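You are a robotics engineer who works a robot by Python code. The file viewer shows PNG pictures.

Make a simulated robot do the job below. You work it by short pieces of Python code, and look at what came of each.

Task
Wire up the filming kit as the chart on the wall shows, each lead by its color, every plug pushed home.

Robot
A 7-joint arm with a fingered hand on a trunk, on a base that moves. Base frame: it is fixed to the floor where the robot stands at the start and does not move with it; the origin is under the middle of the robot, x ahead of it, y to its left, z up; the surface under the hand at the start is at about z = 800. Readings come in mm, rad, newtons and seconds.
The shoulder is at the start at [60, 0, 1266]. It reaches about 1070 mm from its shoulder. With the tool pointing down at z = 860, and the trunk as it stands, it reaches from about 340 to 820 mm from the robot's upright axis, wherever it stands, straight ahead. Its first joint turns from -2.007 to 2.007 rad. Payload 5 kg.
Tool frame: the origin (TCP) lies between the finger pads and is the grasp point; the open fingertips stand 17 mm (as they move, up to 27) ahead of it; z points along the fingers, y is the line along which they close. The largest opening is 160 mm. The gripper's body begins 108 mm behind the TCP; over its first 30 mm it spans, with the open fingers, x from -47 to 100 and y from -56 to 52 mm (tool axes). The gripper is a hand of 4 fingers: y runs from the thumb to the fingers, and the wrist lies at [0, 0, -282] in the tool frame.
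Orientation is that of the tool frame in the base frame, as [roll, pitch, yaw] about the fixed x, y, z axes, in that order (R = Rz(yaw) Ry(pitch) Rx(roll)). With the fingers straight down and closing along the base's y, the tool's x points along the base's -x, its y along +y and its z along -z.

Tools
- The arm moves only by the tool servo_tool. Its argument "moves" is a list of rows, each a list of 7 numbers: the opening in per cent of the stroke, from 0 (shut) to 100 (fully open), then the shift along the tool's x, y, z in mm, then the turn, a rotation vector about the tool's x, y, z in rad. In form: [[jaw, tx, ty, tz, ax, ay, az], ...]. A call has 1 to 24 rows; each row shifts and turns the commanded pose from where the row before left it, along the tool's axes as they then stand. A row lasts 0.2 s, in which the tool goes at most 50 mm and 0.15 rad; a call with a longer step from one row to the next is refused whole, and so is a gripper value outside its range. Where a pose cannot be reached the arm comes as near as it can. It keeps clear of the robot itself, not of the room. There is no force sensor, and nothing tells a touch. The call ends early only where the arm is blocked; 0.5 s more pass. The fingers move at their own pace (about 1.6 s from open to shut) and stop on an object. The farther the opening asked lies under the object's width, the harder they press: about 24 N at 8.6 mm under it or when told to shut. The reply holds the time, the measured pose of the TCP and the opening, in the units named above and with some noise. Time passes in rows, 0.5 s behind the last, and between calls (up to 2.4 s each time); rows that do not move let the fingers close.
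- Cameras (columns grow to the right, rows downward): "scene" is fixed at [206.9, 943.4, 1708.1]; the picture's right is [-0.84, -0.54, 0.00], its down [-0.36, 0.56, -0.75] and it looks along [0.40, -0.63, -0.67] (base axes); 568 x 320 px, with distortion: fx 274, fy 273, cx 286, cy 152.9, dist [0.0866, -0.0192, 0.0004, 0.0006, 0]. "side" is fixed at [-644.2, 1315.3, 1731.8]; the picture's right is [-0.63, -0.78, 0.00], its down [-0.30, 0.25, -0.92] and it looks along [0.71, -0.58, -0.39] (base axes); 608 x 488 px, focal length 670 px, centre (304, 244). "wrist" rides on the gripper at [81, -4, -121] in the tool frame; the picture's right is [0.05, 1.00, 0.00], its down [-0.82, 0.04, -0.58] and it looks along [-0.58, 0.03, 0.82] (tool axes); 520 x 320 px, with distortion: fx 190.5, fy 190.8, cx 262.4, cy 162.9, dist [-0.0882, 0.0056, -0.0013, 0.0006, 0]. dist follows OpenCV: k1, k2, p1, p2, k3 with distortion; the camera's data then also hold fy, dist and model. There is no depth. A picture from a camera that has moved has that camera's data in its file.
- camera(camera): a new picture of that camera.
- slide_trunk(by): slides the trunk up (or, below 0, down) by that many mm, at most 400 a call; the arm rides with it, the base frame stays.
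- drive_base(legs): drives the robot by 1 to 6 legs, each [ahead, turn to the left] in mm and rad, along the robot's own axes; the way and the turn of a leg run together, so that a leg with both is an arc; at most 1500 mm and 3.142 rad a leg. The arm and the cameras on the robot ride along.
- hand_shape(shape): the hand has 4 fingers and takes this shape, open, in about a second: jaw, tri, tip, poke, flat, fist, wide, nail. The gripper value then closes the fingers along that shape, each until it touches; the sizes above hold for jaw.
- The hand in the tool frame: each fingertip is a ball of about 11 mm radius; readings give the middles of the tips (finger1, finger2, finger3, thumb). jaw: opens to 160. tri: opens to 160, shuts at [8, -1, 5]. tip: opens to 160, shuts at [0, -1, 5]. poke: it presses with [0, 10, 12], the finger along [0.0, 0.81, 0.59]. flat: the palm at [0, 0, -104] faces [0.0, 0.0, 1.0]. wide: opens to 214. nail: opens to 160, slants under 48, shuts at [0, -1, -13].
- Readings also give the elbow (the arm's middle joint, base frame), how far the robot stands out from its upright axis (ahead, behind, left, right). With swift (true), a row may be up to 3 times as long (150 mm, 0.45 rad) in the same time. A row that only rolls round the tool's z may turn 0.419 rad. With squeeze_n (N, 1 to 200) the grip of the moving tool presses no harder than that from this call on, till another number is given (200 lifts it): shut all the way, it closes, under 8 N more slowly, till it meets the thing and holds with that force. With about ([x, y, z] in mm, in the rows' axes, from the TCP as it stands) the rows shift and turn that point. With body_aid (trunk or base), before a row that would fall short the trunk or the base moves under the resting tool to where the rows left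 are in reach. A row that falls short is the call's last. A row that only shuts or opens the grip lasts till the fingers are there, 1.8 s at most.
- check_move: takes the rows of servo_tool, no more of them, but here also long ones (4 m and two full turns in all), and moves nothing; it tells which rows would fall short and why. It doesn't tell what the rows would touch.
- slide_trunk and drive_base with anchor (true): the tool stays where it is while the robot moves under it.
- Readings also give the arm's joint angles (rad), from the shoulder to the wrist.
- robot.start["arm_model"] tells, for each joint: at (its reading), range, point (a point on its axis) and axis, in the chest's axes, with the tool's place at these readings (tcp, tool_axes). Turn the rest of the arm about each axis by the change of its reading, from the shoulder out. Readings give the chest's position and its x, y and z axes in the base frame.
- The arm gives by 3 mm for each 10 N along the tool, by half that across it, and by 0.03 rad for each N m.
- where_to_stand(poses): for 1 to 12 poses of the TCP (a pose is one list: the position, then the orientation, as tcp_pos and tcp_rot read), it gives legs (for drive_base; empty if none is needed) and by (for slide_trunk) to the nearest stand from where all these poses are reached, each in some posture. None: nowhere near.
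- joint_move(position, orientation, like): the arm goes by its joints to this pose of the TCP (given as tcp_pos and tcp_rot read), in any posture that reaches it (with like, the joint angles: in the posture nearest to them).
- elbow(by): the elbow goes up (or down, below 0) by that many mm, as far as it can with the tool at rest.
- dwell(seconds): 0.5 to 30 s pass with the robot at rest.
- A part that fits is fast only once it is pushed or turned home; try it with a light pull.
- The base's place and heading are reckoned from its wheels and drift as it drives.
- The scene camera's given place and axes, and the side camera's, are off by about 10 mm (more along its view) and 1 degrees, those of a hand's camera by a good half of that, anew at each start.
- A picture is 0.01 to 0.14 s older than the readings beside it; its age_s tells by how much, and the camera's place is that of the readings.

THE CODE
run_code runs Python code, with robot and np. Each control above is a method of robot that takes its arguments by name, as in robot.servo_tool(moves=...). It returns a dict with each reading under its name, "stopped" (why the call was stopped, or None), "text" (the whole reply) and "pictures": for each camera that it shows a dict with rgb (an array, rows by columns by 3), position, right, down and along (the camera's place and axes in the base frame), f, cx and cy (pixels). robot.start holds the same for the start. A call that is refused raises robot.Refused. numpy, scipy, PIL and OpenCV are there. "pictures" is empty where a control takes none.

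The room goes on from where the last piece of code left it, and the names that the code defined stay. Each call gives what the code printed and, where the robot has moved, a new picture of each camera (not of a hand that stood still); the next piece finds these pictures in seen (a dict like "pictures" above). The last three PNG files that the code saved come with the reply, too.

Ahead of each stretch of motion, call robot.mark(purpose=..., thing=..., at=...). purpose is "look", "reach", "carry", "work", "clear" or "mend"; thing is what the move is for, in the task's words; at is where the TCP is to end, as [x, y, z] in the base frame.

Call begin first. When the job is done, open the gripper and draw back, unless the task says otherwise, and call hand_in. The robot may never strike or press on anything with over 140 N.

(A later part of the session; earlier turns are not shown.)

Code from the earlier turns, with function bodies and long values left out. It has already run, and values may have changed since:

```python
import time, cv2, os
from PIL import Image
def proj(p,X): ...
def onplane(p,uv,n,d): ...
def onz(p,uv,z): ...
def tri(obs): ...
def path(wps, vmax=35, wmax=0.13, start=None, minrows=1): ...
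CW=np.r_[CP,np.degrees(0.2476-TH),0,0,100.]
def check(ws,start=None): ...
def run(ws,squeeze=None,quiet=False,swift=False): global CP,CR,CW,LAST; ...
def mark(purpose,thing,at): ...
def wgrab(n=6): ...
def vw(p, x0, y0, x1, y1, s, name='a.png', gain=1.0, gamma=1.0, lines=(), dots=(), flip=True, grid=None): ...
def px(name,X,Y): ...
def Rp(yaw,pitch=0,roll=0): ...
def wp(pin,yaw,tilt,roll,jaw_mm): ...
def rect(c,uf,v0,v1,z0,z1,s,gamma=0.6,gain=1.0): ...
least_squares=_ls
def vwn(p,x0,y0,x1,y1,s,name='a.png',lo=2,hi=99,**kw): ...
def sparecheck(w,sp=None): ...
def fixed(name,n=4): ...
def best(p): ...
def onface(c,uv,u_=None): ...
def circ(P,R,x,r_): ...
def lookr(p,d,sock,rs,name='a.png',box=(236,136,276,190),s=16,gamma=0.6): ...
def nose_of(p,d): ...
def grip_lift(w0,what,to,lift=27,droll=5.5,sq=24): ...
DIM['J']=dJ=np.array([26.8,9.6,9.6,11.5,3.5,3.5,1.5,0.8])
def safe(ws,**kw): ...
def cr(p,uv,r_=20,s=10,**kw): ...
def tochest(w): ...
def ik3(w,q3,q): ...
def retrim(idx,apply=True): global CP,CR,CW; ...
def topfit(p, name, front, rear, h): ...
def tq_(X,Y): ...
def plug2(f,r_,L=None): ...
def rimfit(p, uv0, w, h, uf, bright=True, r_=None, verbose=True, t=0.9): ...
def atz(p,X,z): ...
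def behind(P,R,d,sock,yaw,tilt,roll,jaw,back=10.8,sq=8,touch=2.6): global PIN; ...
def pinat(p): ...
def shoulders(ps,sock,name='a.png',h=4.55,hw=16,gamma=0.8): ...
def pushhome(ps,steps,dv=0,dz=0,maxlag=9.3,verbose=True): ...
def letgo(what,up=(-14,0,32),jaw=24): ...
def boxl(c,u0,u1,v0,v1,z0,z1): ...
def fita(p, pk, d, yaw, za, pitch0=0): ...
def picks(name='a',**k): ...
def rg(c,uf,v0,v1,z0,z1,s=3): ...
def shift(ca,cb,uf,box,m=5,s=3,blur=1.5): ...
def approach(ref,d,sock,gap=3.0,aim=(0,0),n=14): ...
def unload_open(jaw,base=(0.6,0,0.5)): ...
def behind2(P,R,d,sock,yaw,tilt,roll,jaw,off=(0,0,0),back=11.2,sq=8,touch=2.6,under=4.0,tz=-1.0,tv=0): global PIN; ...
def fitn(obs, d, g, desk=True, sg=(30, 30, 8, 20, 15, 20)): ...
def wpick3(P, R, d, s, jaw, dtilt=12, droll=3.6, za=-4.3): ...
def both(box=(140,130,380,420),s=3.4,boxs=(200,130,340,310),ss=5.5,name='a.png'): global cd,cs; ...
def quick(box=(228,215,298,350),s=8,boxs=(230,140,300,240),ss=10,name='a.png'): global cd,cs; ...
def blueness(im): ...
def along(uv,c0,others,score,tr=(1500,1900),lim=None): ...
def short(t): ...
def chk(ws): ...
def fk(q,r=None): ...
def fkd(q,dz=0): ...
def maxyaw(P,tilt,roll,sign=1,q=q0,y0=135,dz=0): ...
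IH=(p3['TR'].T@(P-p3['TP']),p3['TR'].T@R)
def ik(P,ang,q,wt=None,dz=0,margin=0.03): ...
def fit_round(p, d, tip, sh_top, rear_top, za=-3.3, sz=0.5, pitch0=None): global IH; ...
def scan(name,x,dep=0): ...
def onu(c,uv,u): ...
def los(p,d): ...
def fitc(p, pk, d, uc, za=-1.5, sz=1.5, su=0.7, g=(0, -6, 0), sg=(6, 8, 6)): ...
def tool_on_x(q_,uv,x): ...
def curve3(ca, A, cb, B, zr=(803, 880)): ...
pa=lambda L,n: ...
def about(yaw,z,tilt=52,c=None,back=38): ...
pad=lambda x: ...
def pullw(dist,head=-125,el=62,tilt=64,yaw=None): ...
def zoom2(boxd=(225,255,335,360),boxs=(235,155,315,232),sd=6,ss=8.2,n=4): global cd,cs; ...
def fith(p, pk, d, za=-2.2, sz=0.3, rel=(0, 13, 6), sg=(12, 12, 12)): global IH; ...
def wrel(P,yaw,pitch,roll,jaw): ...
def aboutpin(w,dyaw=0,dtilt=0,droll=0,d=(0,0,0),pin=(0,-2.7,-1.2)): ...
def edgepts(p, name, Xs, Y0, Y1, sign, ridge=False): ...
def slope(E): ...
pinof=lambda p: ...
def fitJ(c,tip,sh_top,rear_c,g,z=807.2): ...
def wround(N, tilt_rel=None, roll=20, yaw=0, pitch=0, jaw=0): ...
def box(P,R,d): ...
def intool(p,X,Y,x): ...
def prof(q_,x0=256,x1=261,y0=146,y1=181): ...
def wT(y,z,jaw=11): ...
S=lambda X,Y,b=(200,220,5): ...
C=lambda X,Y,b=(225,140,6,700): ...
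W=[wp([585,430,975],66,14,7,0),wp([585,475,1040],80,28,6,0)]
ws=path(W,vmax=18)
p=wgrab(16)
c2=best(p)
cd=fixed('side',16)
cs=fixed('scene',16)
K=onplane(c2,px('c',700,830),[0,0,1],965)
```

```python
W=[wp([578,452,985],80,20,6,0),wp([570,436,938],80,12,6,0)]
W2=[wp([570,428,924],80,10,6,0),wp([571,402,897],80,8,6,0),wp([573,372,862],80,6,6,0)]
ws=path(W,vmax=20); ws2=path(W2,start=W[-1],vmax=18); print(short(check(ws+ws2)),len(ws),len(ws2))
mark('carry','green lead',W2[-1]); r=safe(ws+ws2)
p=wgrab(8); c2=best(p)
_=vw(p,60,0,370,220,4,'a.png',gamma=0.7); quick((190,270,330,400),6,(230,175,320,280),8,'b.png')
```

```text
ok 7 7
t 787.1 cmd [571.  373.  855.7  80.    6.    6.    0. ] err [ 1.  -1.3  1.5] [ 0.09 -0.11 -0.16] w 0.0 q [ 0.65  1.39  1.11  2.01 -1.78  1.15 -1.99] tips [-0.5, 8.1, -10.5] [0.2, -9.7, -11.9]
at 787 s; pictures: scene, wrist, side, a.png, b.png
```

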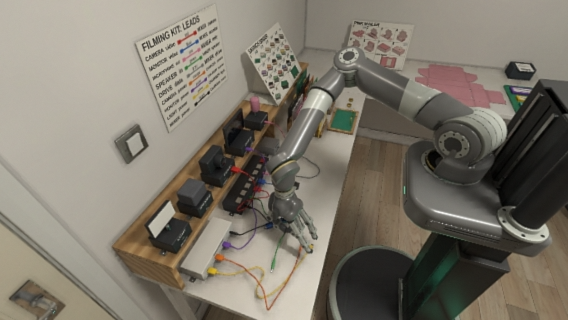

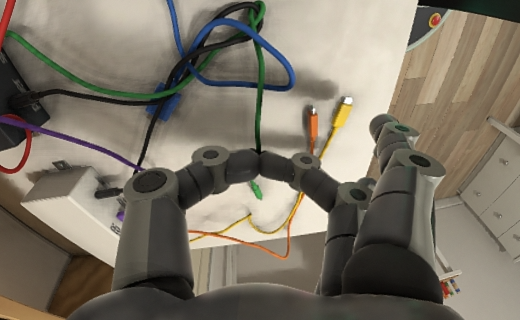

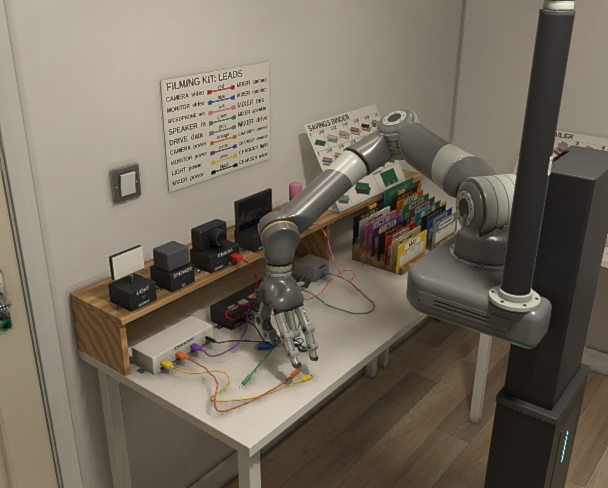

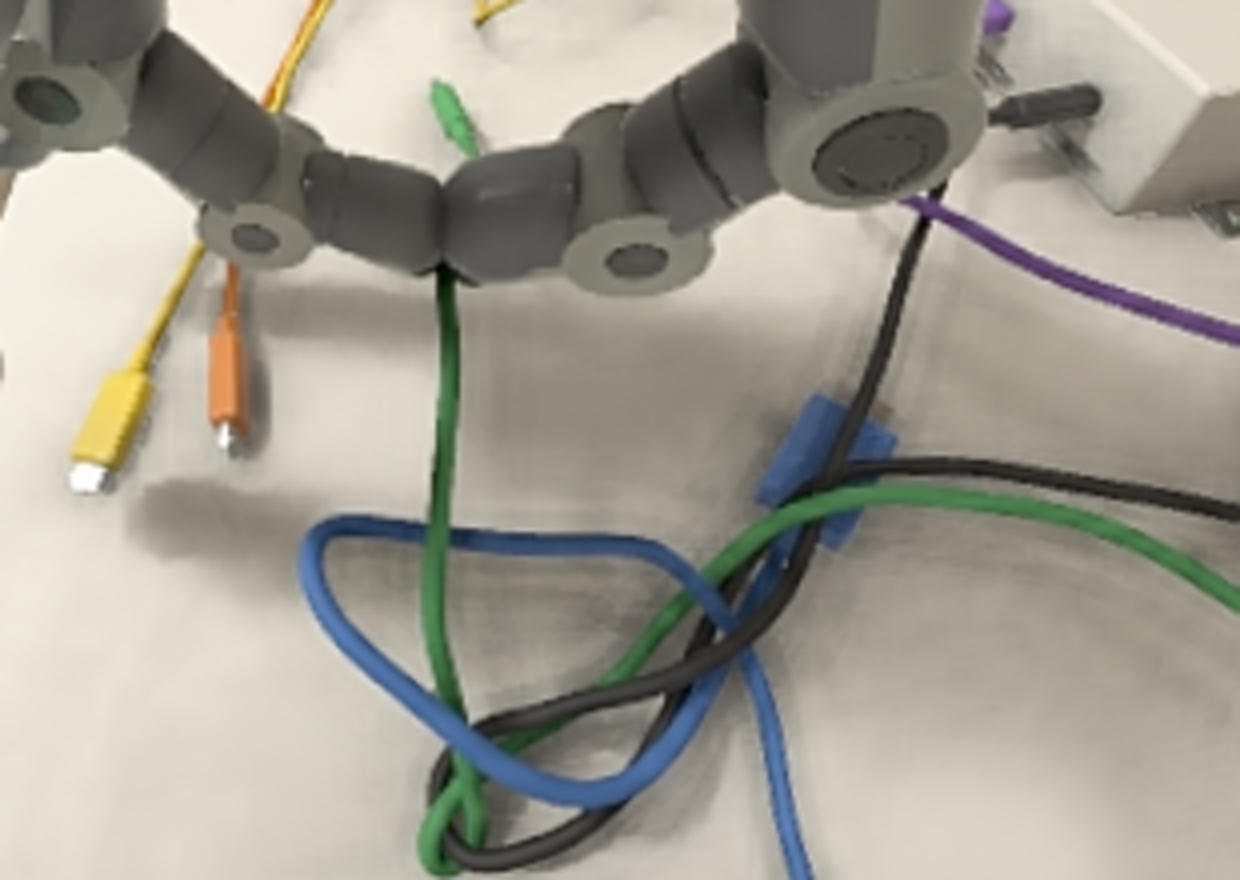

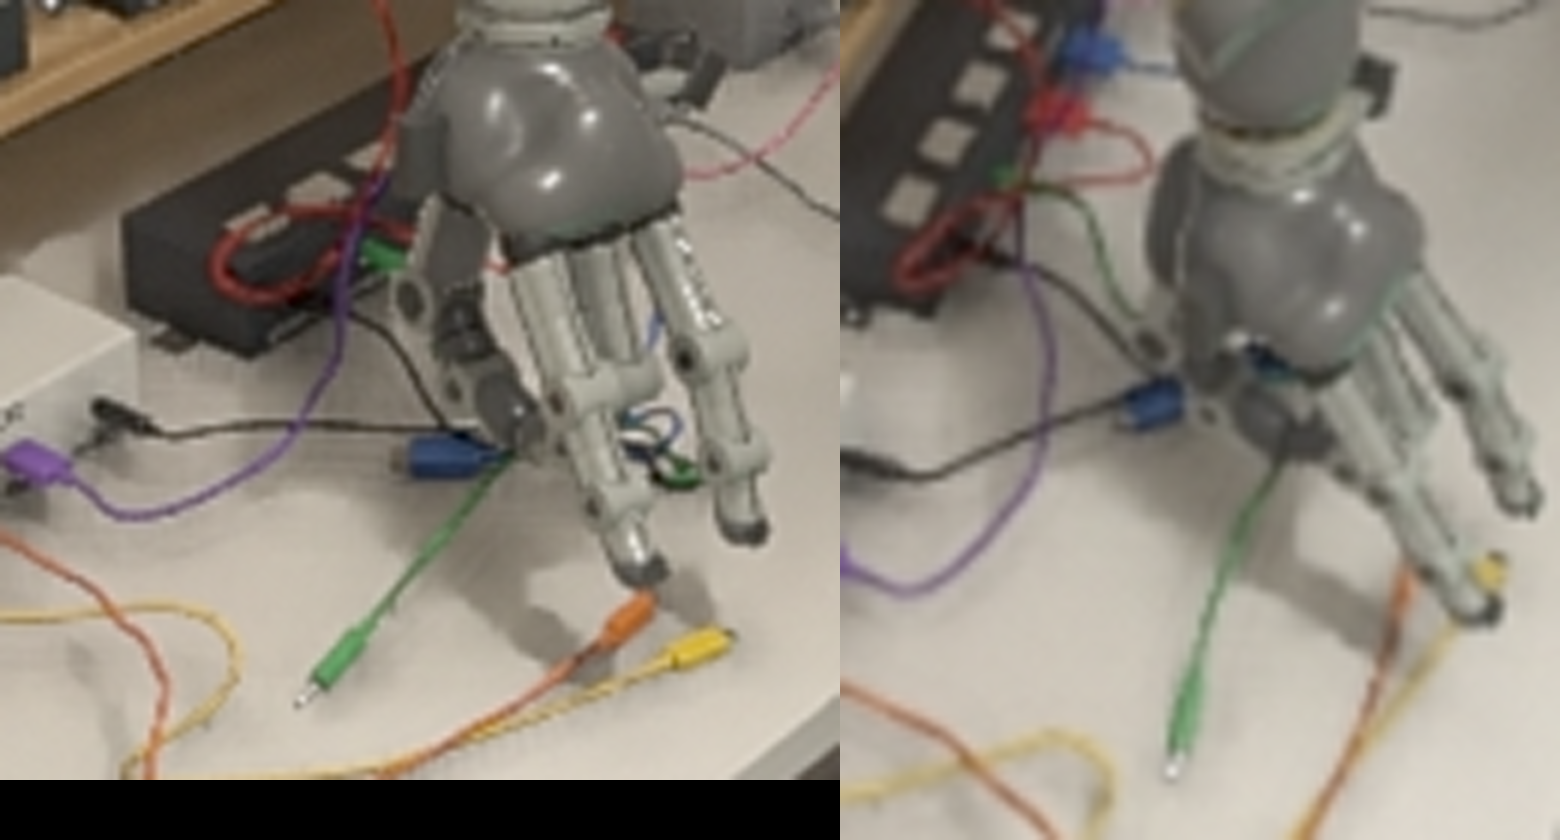

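```python
print(np.array(onz(cd,S(358,640,(190,270,6)),812)).ravel(),np.array(onz(cd,S(298,705,(190,270,6)),804)).ravel())
w1=CW.copy(); w1[6]=16/1.6; w2=w1+[2,10,8,2,1,0,0]; w4=np.array([578,455,845,97,14,6,16/1.6])
ws=path([w2,w4],start=w1); print(short(check([w1]+ws)),len(ws))
mark('clear','green lead',w2); run([w1],squeeze=200,quiet=True); mark('reach','green plug',w4); r=safe(ws)
p=wgrab(16); c1=best(p); ref=p
_=vwn(p,225,100,295,180,14,'a.png',gamma=0.8); _=vw(p,60,0,440,220,4,'c.png',gamma=0.8); quick((190,270,330,400),6,(230,175,320,280),8,'b.png')
```

```text
[584.595 463.345 812.   ] [581.487 501.489 804.   ]
ok 4
t 789.8 cmd [578. 455. 845.  97.  14.   6.  10.] err [ 0.1 -1.  -0. ] [-0.    0.04  0.45] w 15.5 q [ 0.52  1.48  1.14  1.87 -1.7   1.1  -2.31] tips [0.1, 17.3, -10.8] [-0.4, -21.0, -14.7]
at 790 s; pictures: scene, wrist, side, a.png, c.png, b.png
```

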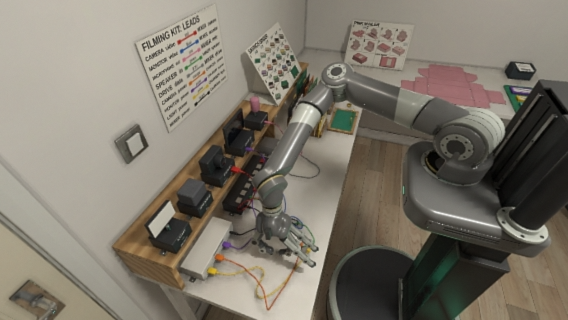

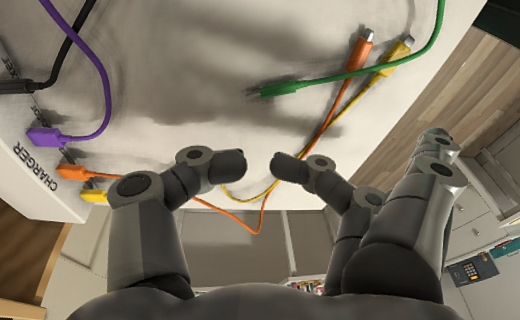

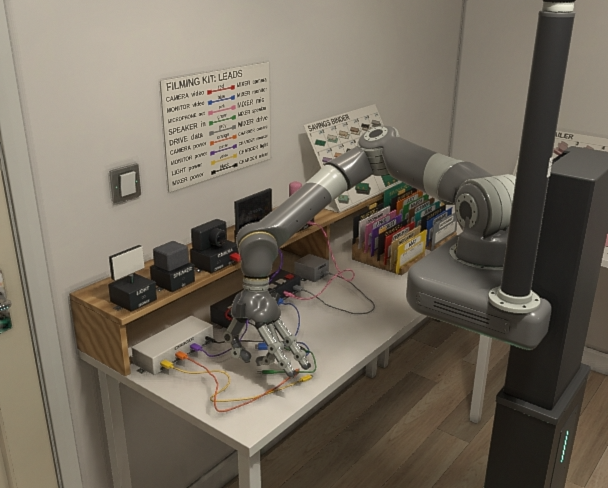

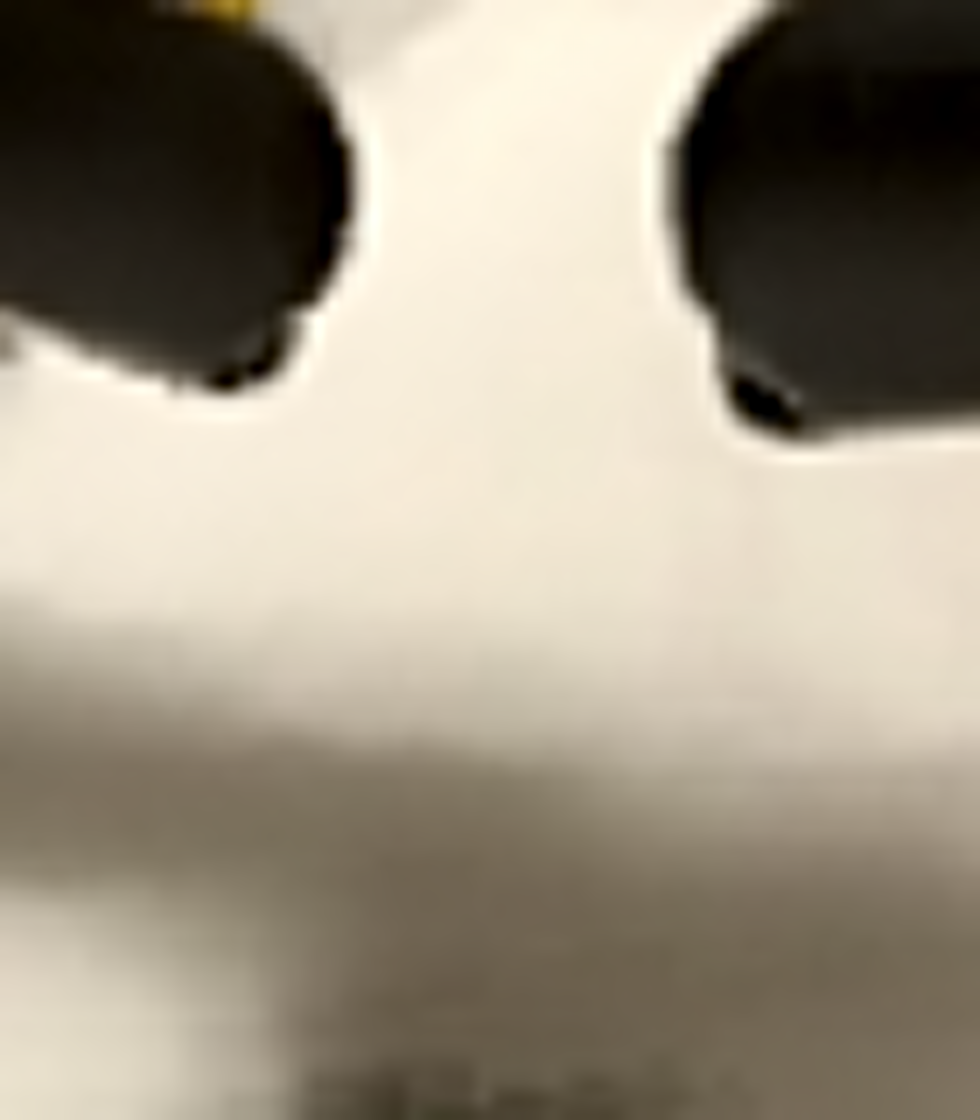

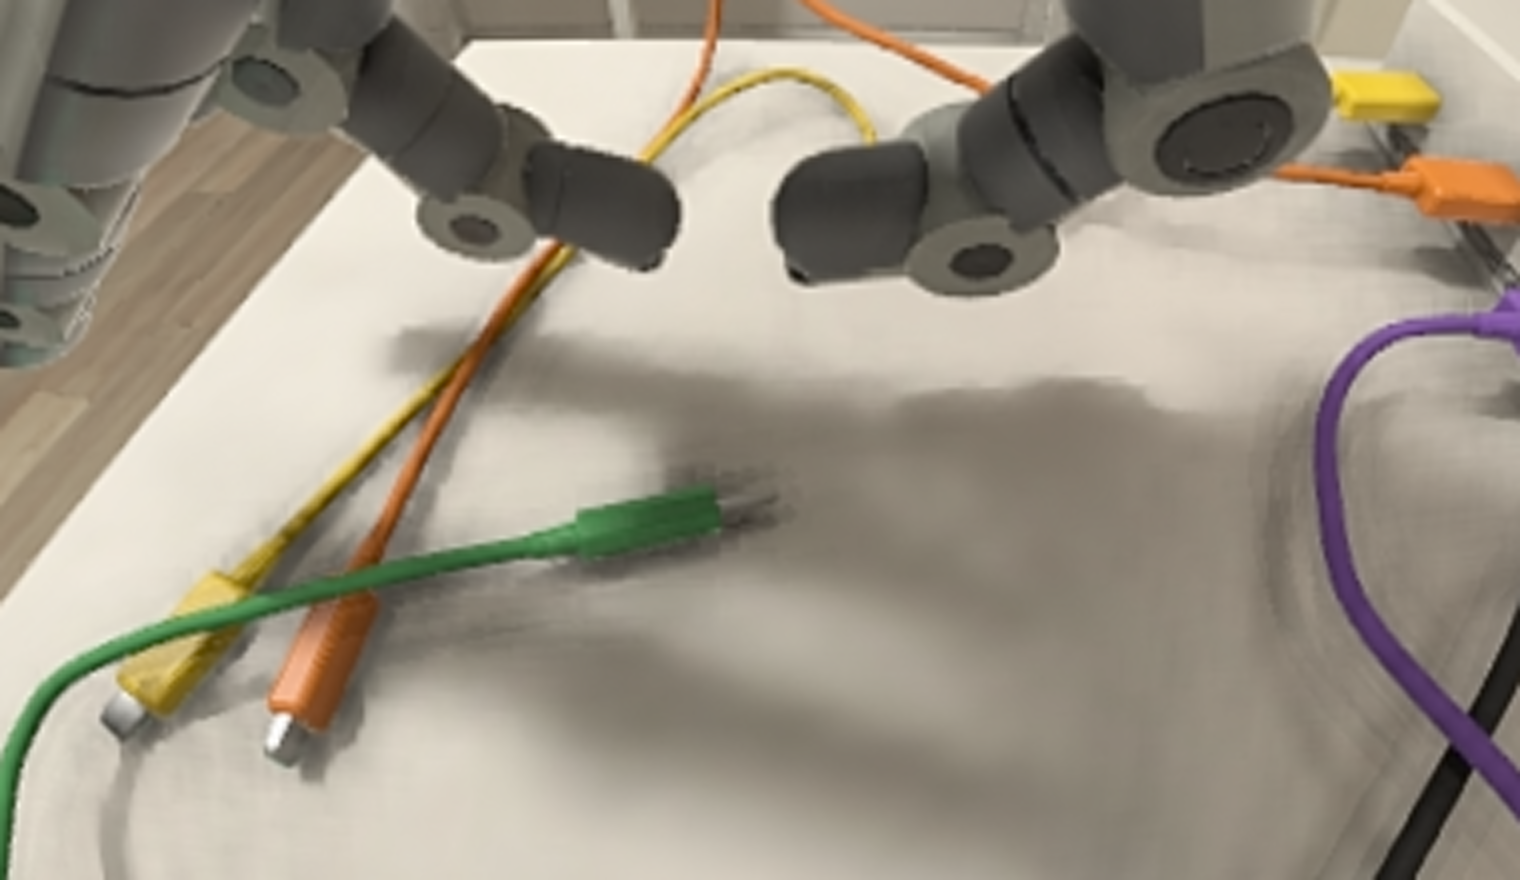

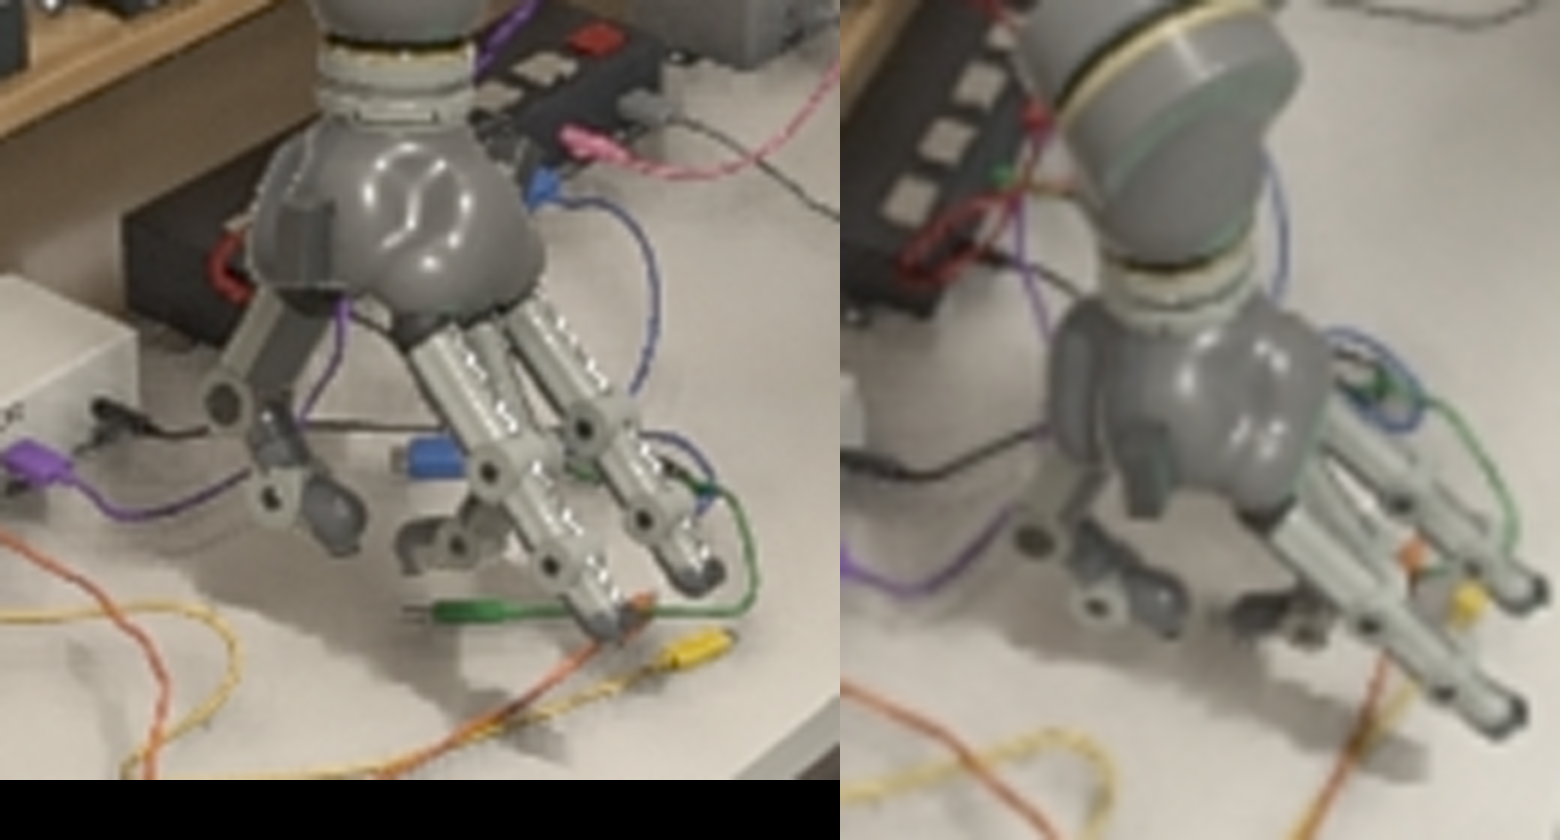

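```python
d=dJ.copy()
rr,e=tri([(c1,px('c',580,535)),(cd,S(503,611,(190,270,6)))]); sh,e2=tri([(c1,px('c',719,508)),(cd,S(433,611,(190,270,6)))]); print(rr,e,sh,e2)
rr=np.array(onz(c1,px('c',580,535),809)).ravel(); sh=np.array(onz(c1,px('c',719,508),807.3)).ravel(); yw=np.degrees(np.arctan2(*(sh-rr)[[1,0]])); print(rr,sh,yw,np.linalg.norm(sh-rr))
Rq=Rp(yw,0,0); w0=wpick3(sh,Rq,d,6.5,15,dtilt=14,droll=6.5,za=-4.6); wa=w0+np.r_[-Rq[:,0]*5+[0,0,24],0,0,0,0]
ws=path([[560,436,846,60,14,6,15/1.6],wa]); print(w0.round(1),sparecheck(w0),short(check(ws)),len(ws))
mark('reach','green plug',w0); r=safe(ws)
p=wgrab(16); c2=best(p)
_=vwn(p,235,115,280,180,16,'a.png',gamma=0.8); _=vw(p,60,0,440,220,4,'c.png',gamma=0.8)
```

```text
[555.666 408.936 809.007] [array([-0.4,  0.2]), array([ 0.2, -0. ])] [581.432 421.361 804.426] [array([-0.7,  0.4]), array([0.3, 0. ])]
[555.379 408.699 809.   ] [581.385 419.354 807.3  ] 22.280128736373463 28.154843092828454
[562.7 414.4 803.1  22.3  14.    6.5   9.4] [array([540.7, 535.1, 836.7]), array([485. , 516.1, 825.7])] ok 12
t 792.5 cmd [558.1 412.5 827.1  22.3  14.    6.5   9.4] err [-1.  -0.8  1.9] [ 0.18  0.11 -0.01] w 15.5 q [ 0.71  1.61  1.13  2.2  -2.42  1.23 -0.63] tips [0.1, 17.3, -10.8] [-0.4, -21.0, -14.7]
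at 793 s; pictures: scene, wrist, side, a.png, c.png
```

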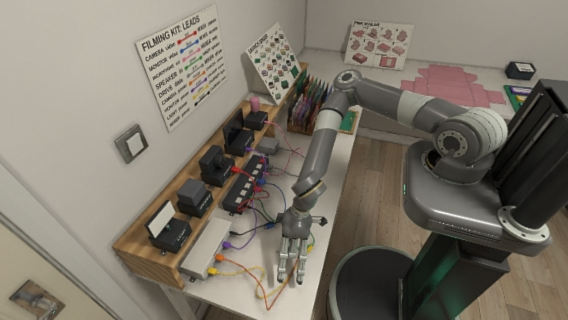

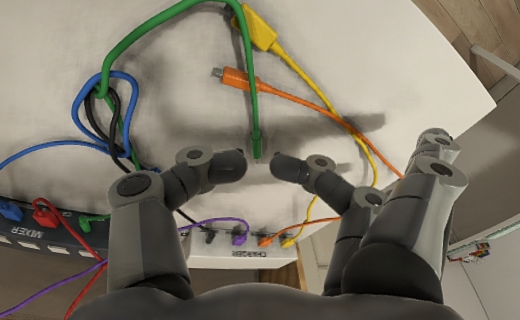

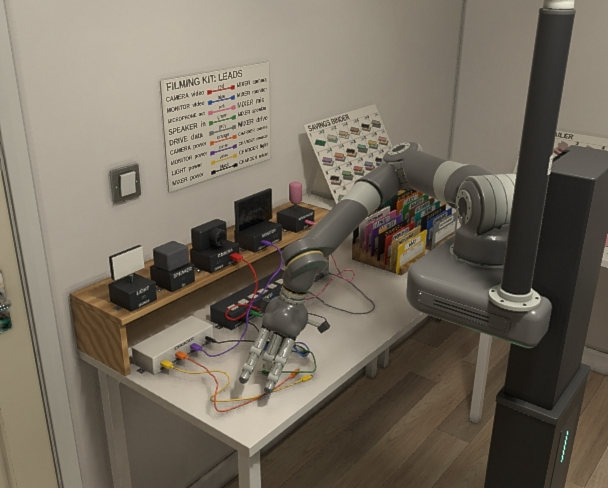

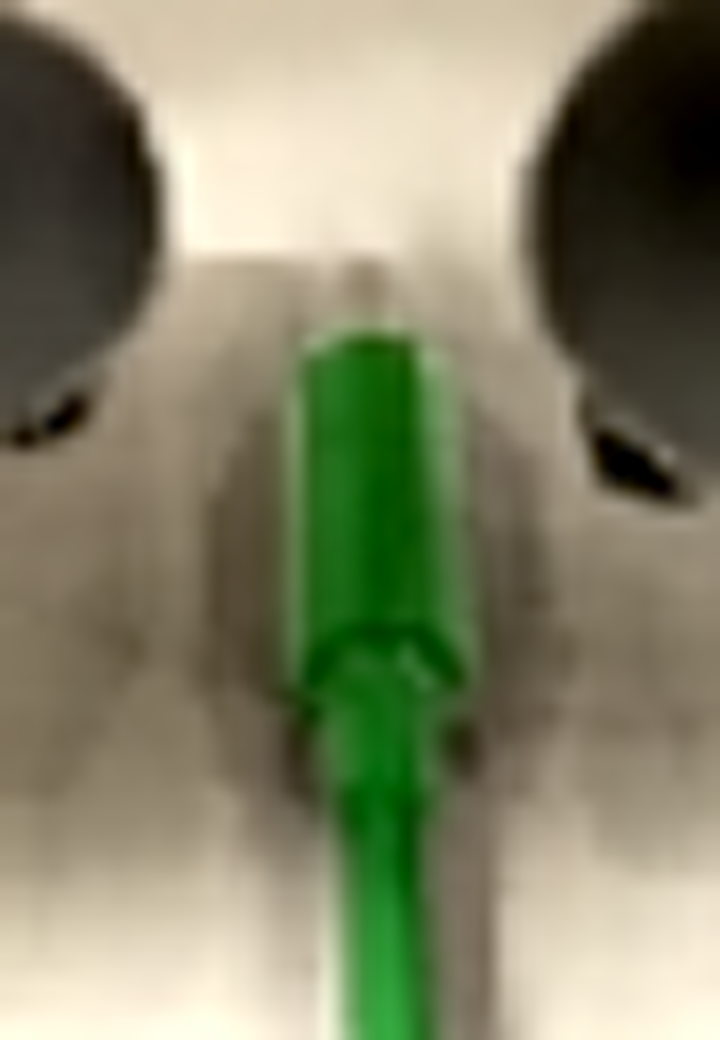

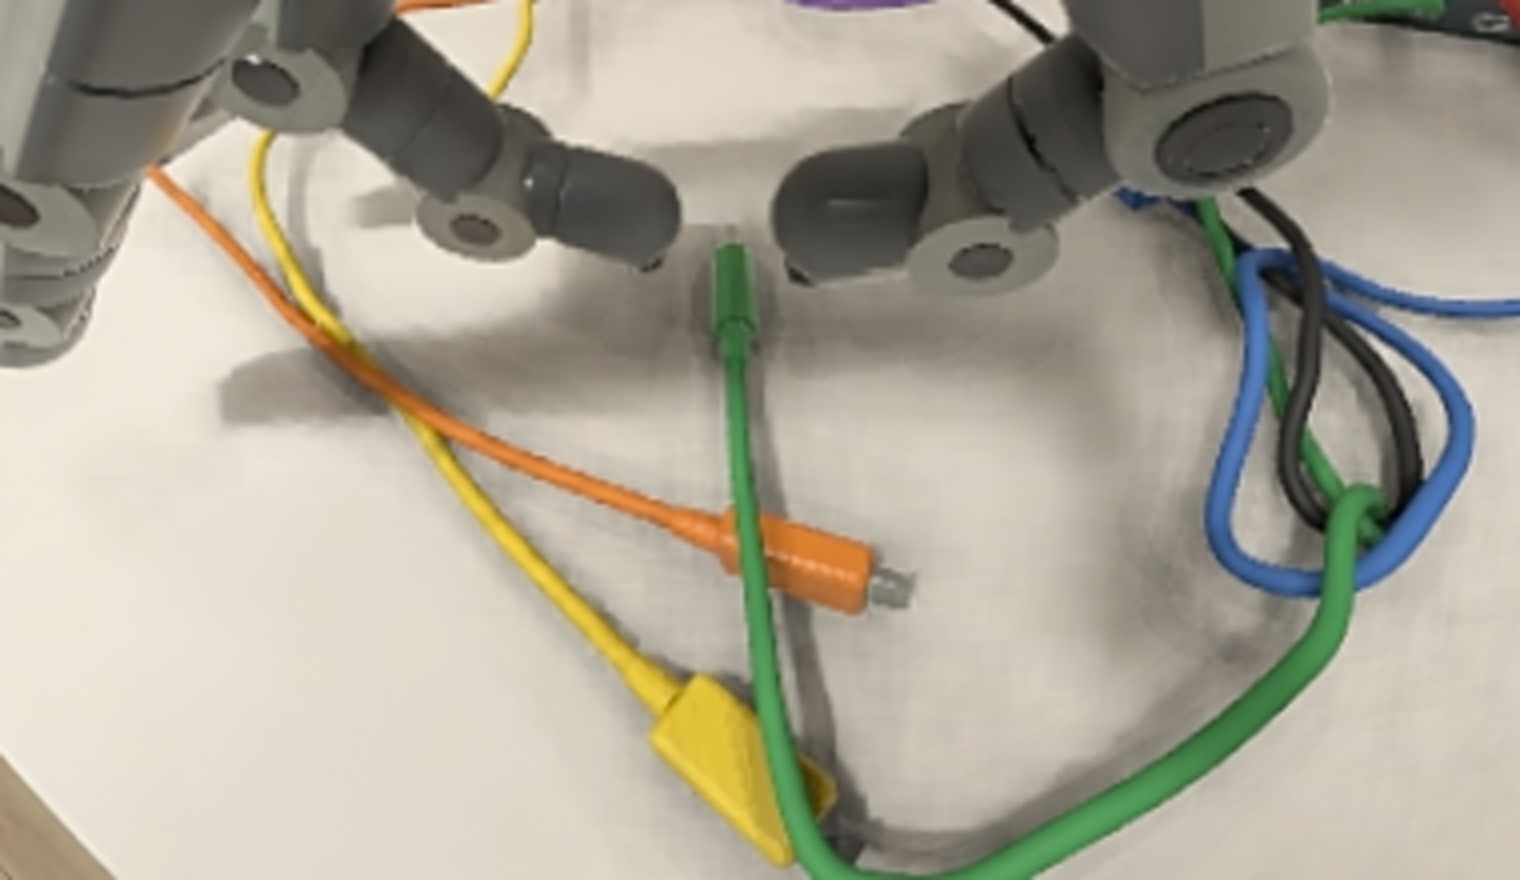

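```python
P,R=fitJ(c2,px('a',368,255),px('a',368,328),px('a',383,705),[581,419,22.])
off=p['TP']-p['CP']; w0=wpick3(P,R,d,7.0,15,dtilt=14,droll=6.5,za=-4.6); w0[2]=802.6; w0[:2]-=off[:2]; print(w0.round(1),off)
assert np.linalg.norm(w0[:2]-CW[:2])<10 and abs(w0[3]-CW[3])<6
run([(CW+w0)/2,w0+[0,0,3,0,0,0,0],w0],quiet=True)
r=grip_lift(w0,'green plug',[798,436,985],lift=30,droll=3,sq=10)
p=wgrab(12); c2=best(p)
_=vwn(p,236,136,282,190,18,'a.png',gamma=0.8)
```

```text
[577.8 420.   25.6] [ 0.3 -0.2  0.  -0.4  0.1 -0.1]
[560.4 414.6 802.6  25.6  14.    6.5   9.4] [-0.521 -0.419  0.954]
t 794.6 cmd [560.4 414.6 802.6  25.6  14.    6.5   0. ] err [ 0.7 -1.   2.3] [0.2  0.2  0.05] w 2.8 q [ 0.69  1.63  1.08  2.15 -2.42  1.17 -0.68] tips [-0.7, 10.4, -12.0] [-0.9, -15.7, -13.8]
t 795.8 cmd [560.4 414.6 832.6  25.6  14.    9.5   0. ] err [ 0.1 -0.8  1.3] [ 0.21 -0.1   0.02] w 1.0 q [ 0.74  1.61  1.13  2.18 -2.35  1.16 -0.72] tips [-0.2, 10.1, -10.7] [-0.5, -15.5, -14.1]
at 796 s; pictures: scene, wrist, side, a.png
```

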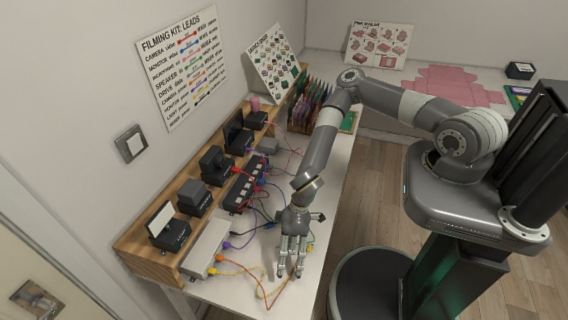

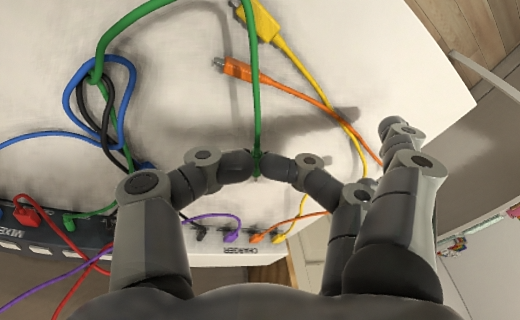

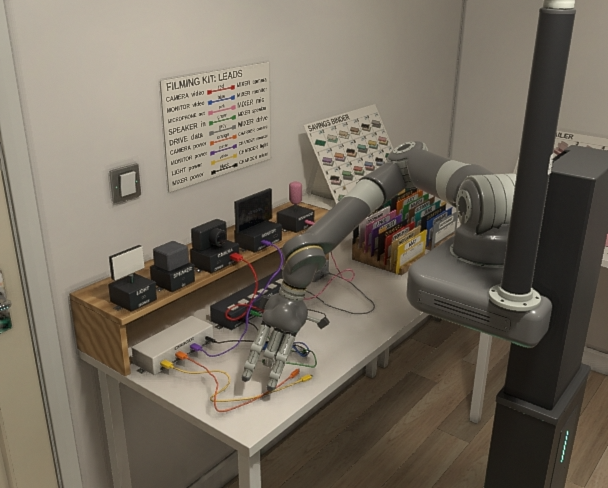

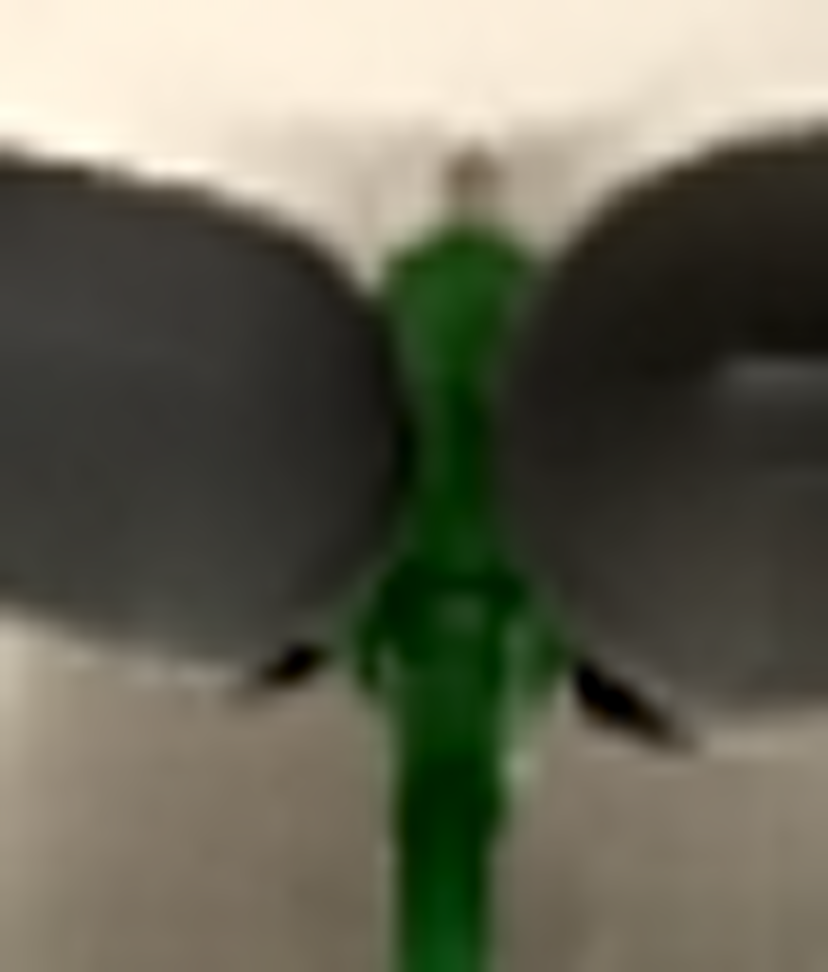

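```python
fit_round(p,d,px('a',472,138),px('a',466,221),px('a',455,570))
wt=wround([823.5-13,436.3,984.5],roll=19,yaw=1.5); print(wt.round(1),sparecheck(wt))
W=[[575,410,900,24,18,10,0],[625,412,980,18,22,13,0],[700,425,1005,10,20,16,0],[750,434,992,wt[3]+2,wt[4]+2,wt[5],0],wt]
ws=path(W,vmax=24,wmax=0.1); print(short(check(ws)),len(ws))
mark('carry','green plug',wt); r=safe(ws)
p=wgrab(24); c2=best(p)
_=vwn(p,236,140,282,200,16,'a.png',gamma=0.7); quick((170,220,330,390),5,(195,150,310,270),6,'b.png')
```

```text
shoulder [-19.4  -2.6   2.5] rel tilt 16.5 yaw 0.5 [ 0.1  0.7 -0.4  0.1  0.7 -0.2 -0.2  0.1]
[778.1 439.1 982.4   0.9  16.3  19.    0. ] [array([ 805.2,  533.8, 1023.6]), array([ 748.5,  537.8, 1006.6])]
ok 15
t 799.3 cmd [778.1 439.1 982.4   0.9  16.3  19.    0. ] err [ 1.  -0.   2.3] [ 0.19  0.17 -0.11] w 1.0 q [ 0.62  1.53  1.48  1.71 -2.    1.24 -0.75] tips [-0.2, 10.1, -10.7] [-0.5, -15.5, -14.1]
at 799 s; pictures: scene, wrist, side, a.png, b.png
```

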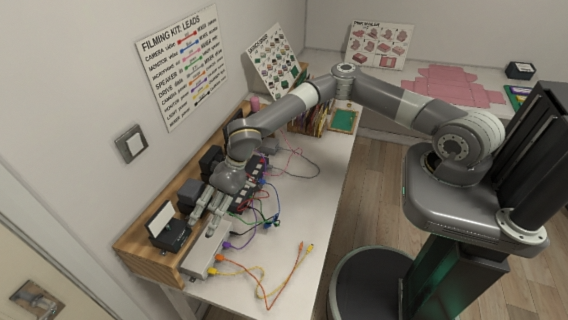

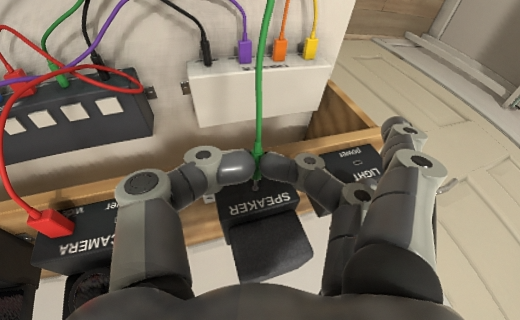

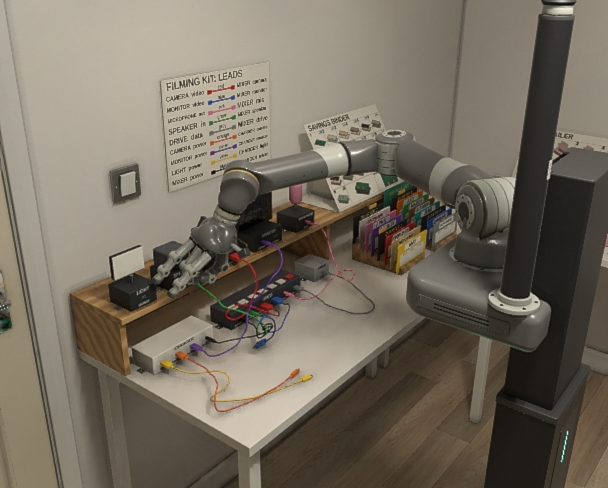

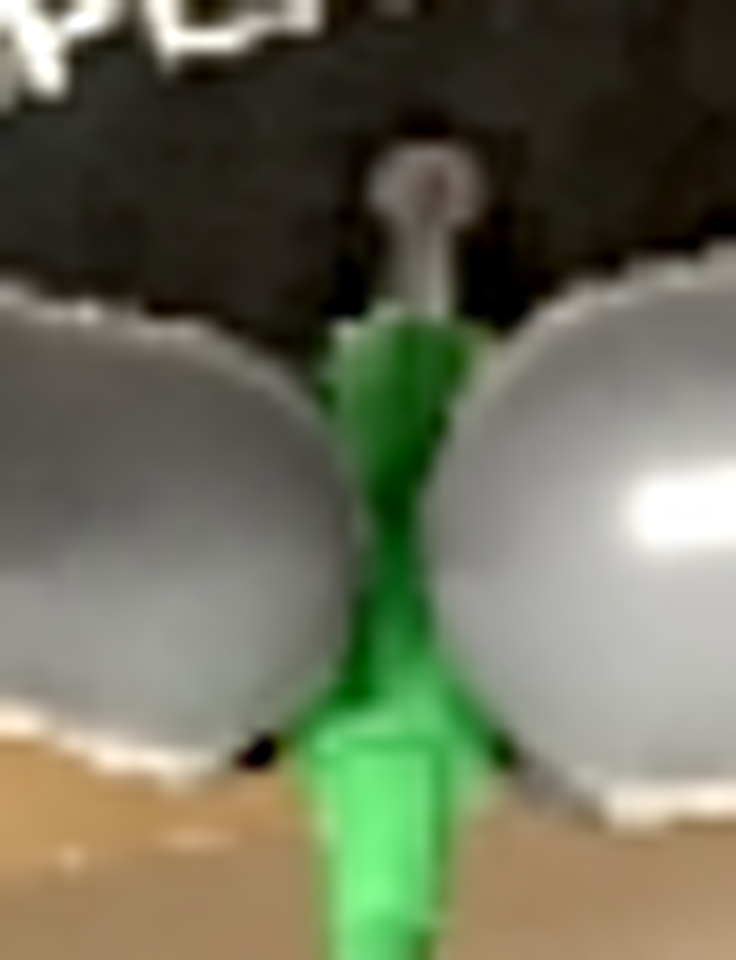

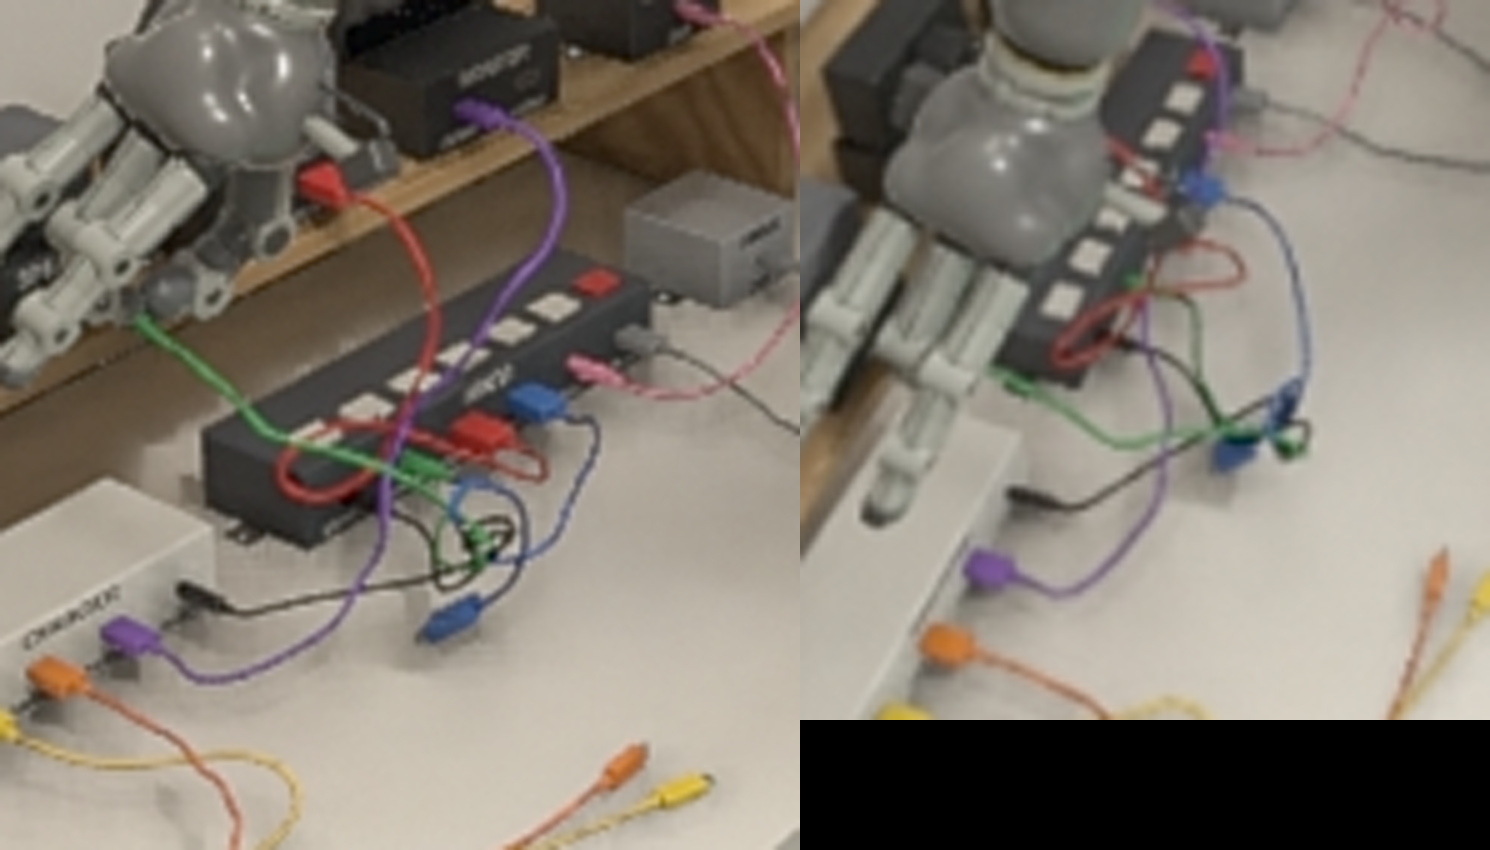

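```python
ref=p; ref0=p; PS=[p]
for uu in (822,823.5,825): print(uu,onface(c2,px('a',428,187),uu))
a=rect(c2,823.5,385,490,955,1025,8,gamma=0.6); a=np.clip(a*1.3,0,255).astype(np.uint8).copy()
for z in (963,1010): cv2.line(a,(0,int((1025-z)*8)),(60,int((1025-z)*8)),(0,255,0),1)
Image.fromarray(a).save('b.png')
g=p['img'].mean(2); print(g[178:194,249:262][::-1,::-1].round().astype(int))
print(p['tcp']-p['CP'], c2['position'])
_=vwn(p,242,146,274,196,20,'a.png',gamma=0.6)
```

```text
822 [820.965 435.659 987.036]
823.5 [822.464 435.969 986.19 ]
825 [823.963 436.278 985.344]
[[21 21 21 21 20 19 19 20 22 23 23 23 23]
 [22 22 21 21 19 17 16 17 20 22 23 23 23]
 [20 19 18 18 19 18 17 17 20 18 18 20 19]
 [20 19 17 19 30 44 48 47 37 25 18 19 19]
 [21 19 17 28 42 50 46 43 48 35 21 19 18]
 [23 19 18 38 51 48 40 34 48 38 23 18 20]
 [23 19 19 38 49 46 38 36 45 36 23 17 20]
 [19 16 17 23 36 46 36 40 44 32 18 14 18]
 [19 18 18 17 27 40 41 43 26 19 17 16 19]
 [19 17 19 16 26 40 44 47 23 15 16 14 17]
 [19 15 16 18 28 42 48 52 23 13 15 14 16]
 [18 14 15 20 30 43 51 56 25 13 14 14 16]
 [17 13 13 24 34 43 53 60 27 14 15 15 14]
 [14 13 14 48 60 47 52 60 25 12 13 13 14]
 [25 60 56 52 42 30 33 37 32 31 24 17 36]
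 [23 55 52 45 34 25 28 28 28 38 45 45 61]]
[ 0.959 -0.026  2.272] [ 661.248  402.688 1077.196]
at 799 s; pictures: b.png, a.png
```

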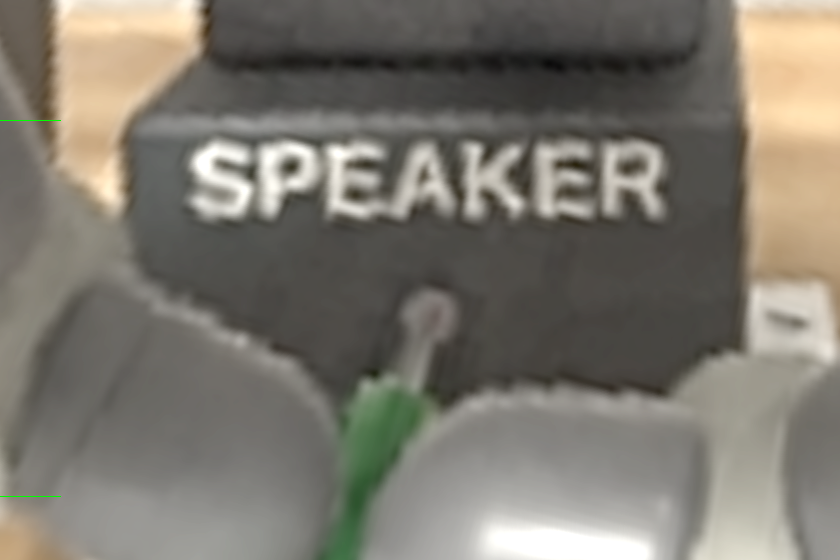

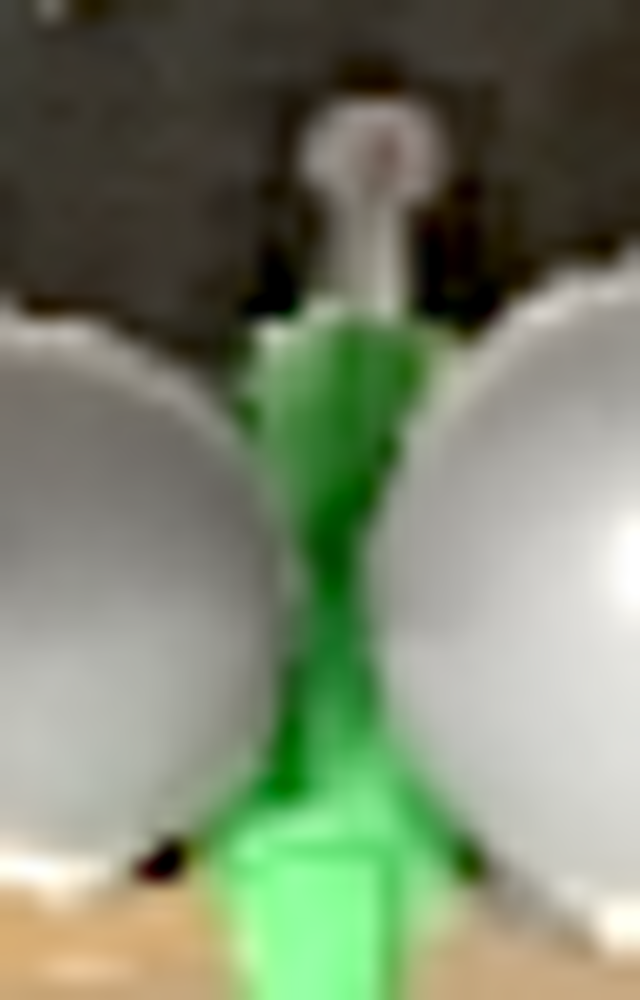

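```python
IHold=IH
def fit_round2(p,d,sh_top,rear_top,za=-3.3,sz=0.5,tip=None):
    global IH
    c=best(p); TP,TR=p['TP'],p['TR']
    def pose(y):
        ax=np.array([-np.cos(y[3])*np.cos(y[4]),np.sin(y[4]),np.sin(y[3])*np.cos(y[4])]); yy=np.array([0,1.,0]); yy-=ax*(ax@yy); yy/=np.linalg.norm(yy)
        return y[:3],np.stack([ax,yy,np.cross(ax,yy)],1)
    def f(y):
        P,R=pose(y); o=[((P-R[:,0]*P[0]/R[0,0])[2]-za)/sz]
        for x,r_,uv in ((0,d[1]/2,sh_top),(-d[0],d[1]/2,rear_top)):
            q=proj(c,circ(TP+TR@P,TR@R,x,r_)); o+=[(q[:,1].max()-uv[1])/0.3,((q[:,0].max()+q[:,0].min())/2-uv[0])/0.25]
        if tip is not None:
            q=proj(c,circ(TP+TR@P,TR@R,d[3]+d[6],1.0)); o+=[((q[:,0].max()+q[:,0].min())/2-tip[0])/0.2]
        return o
    o=least_squares(f,[-15,-2,-2,0.1,0]); IH=pose(o.x); print('shoulder',o.x[:3].round(1),'rel tilt %.1f yaw %.1f'%tuple(np.degrees(o.x[3:])),np.round(o.fun,1))
fit_round2(p,d,px('a',358,303),px('a',335,785),tip=px('a',376,170))
sock=onface(c2,px('a',376,155),824.6); print(sock,nose_of(p,d)-sock)
lookr(p,d,sock,2.7,box=(240,146,276,196),s=16)
```

```text
shoulder [-20.4  -2.6  -1. ] rel tilt 6.4 yaw -0.3 [ 0.   0.  -0.9 -0.   0.3  0.5]
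[823.563 436.172 985.496] [-12.74   -2.056   5.58 ]
model nose [810.8 434.1 991.1] ang [-2.8  9.1 19.4]
at 799 s; pictures: a.png
```

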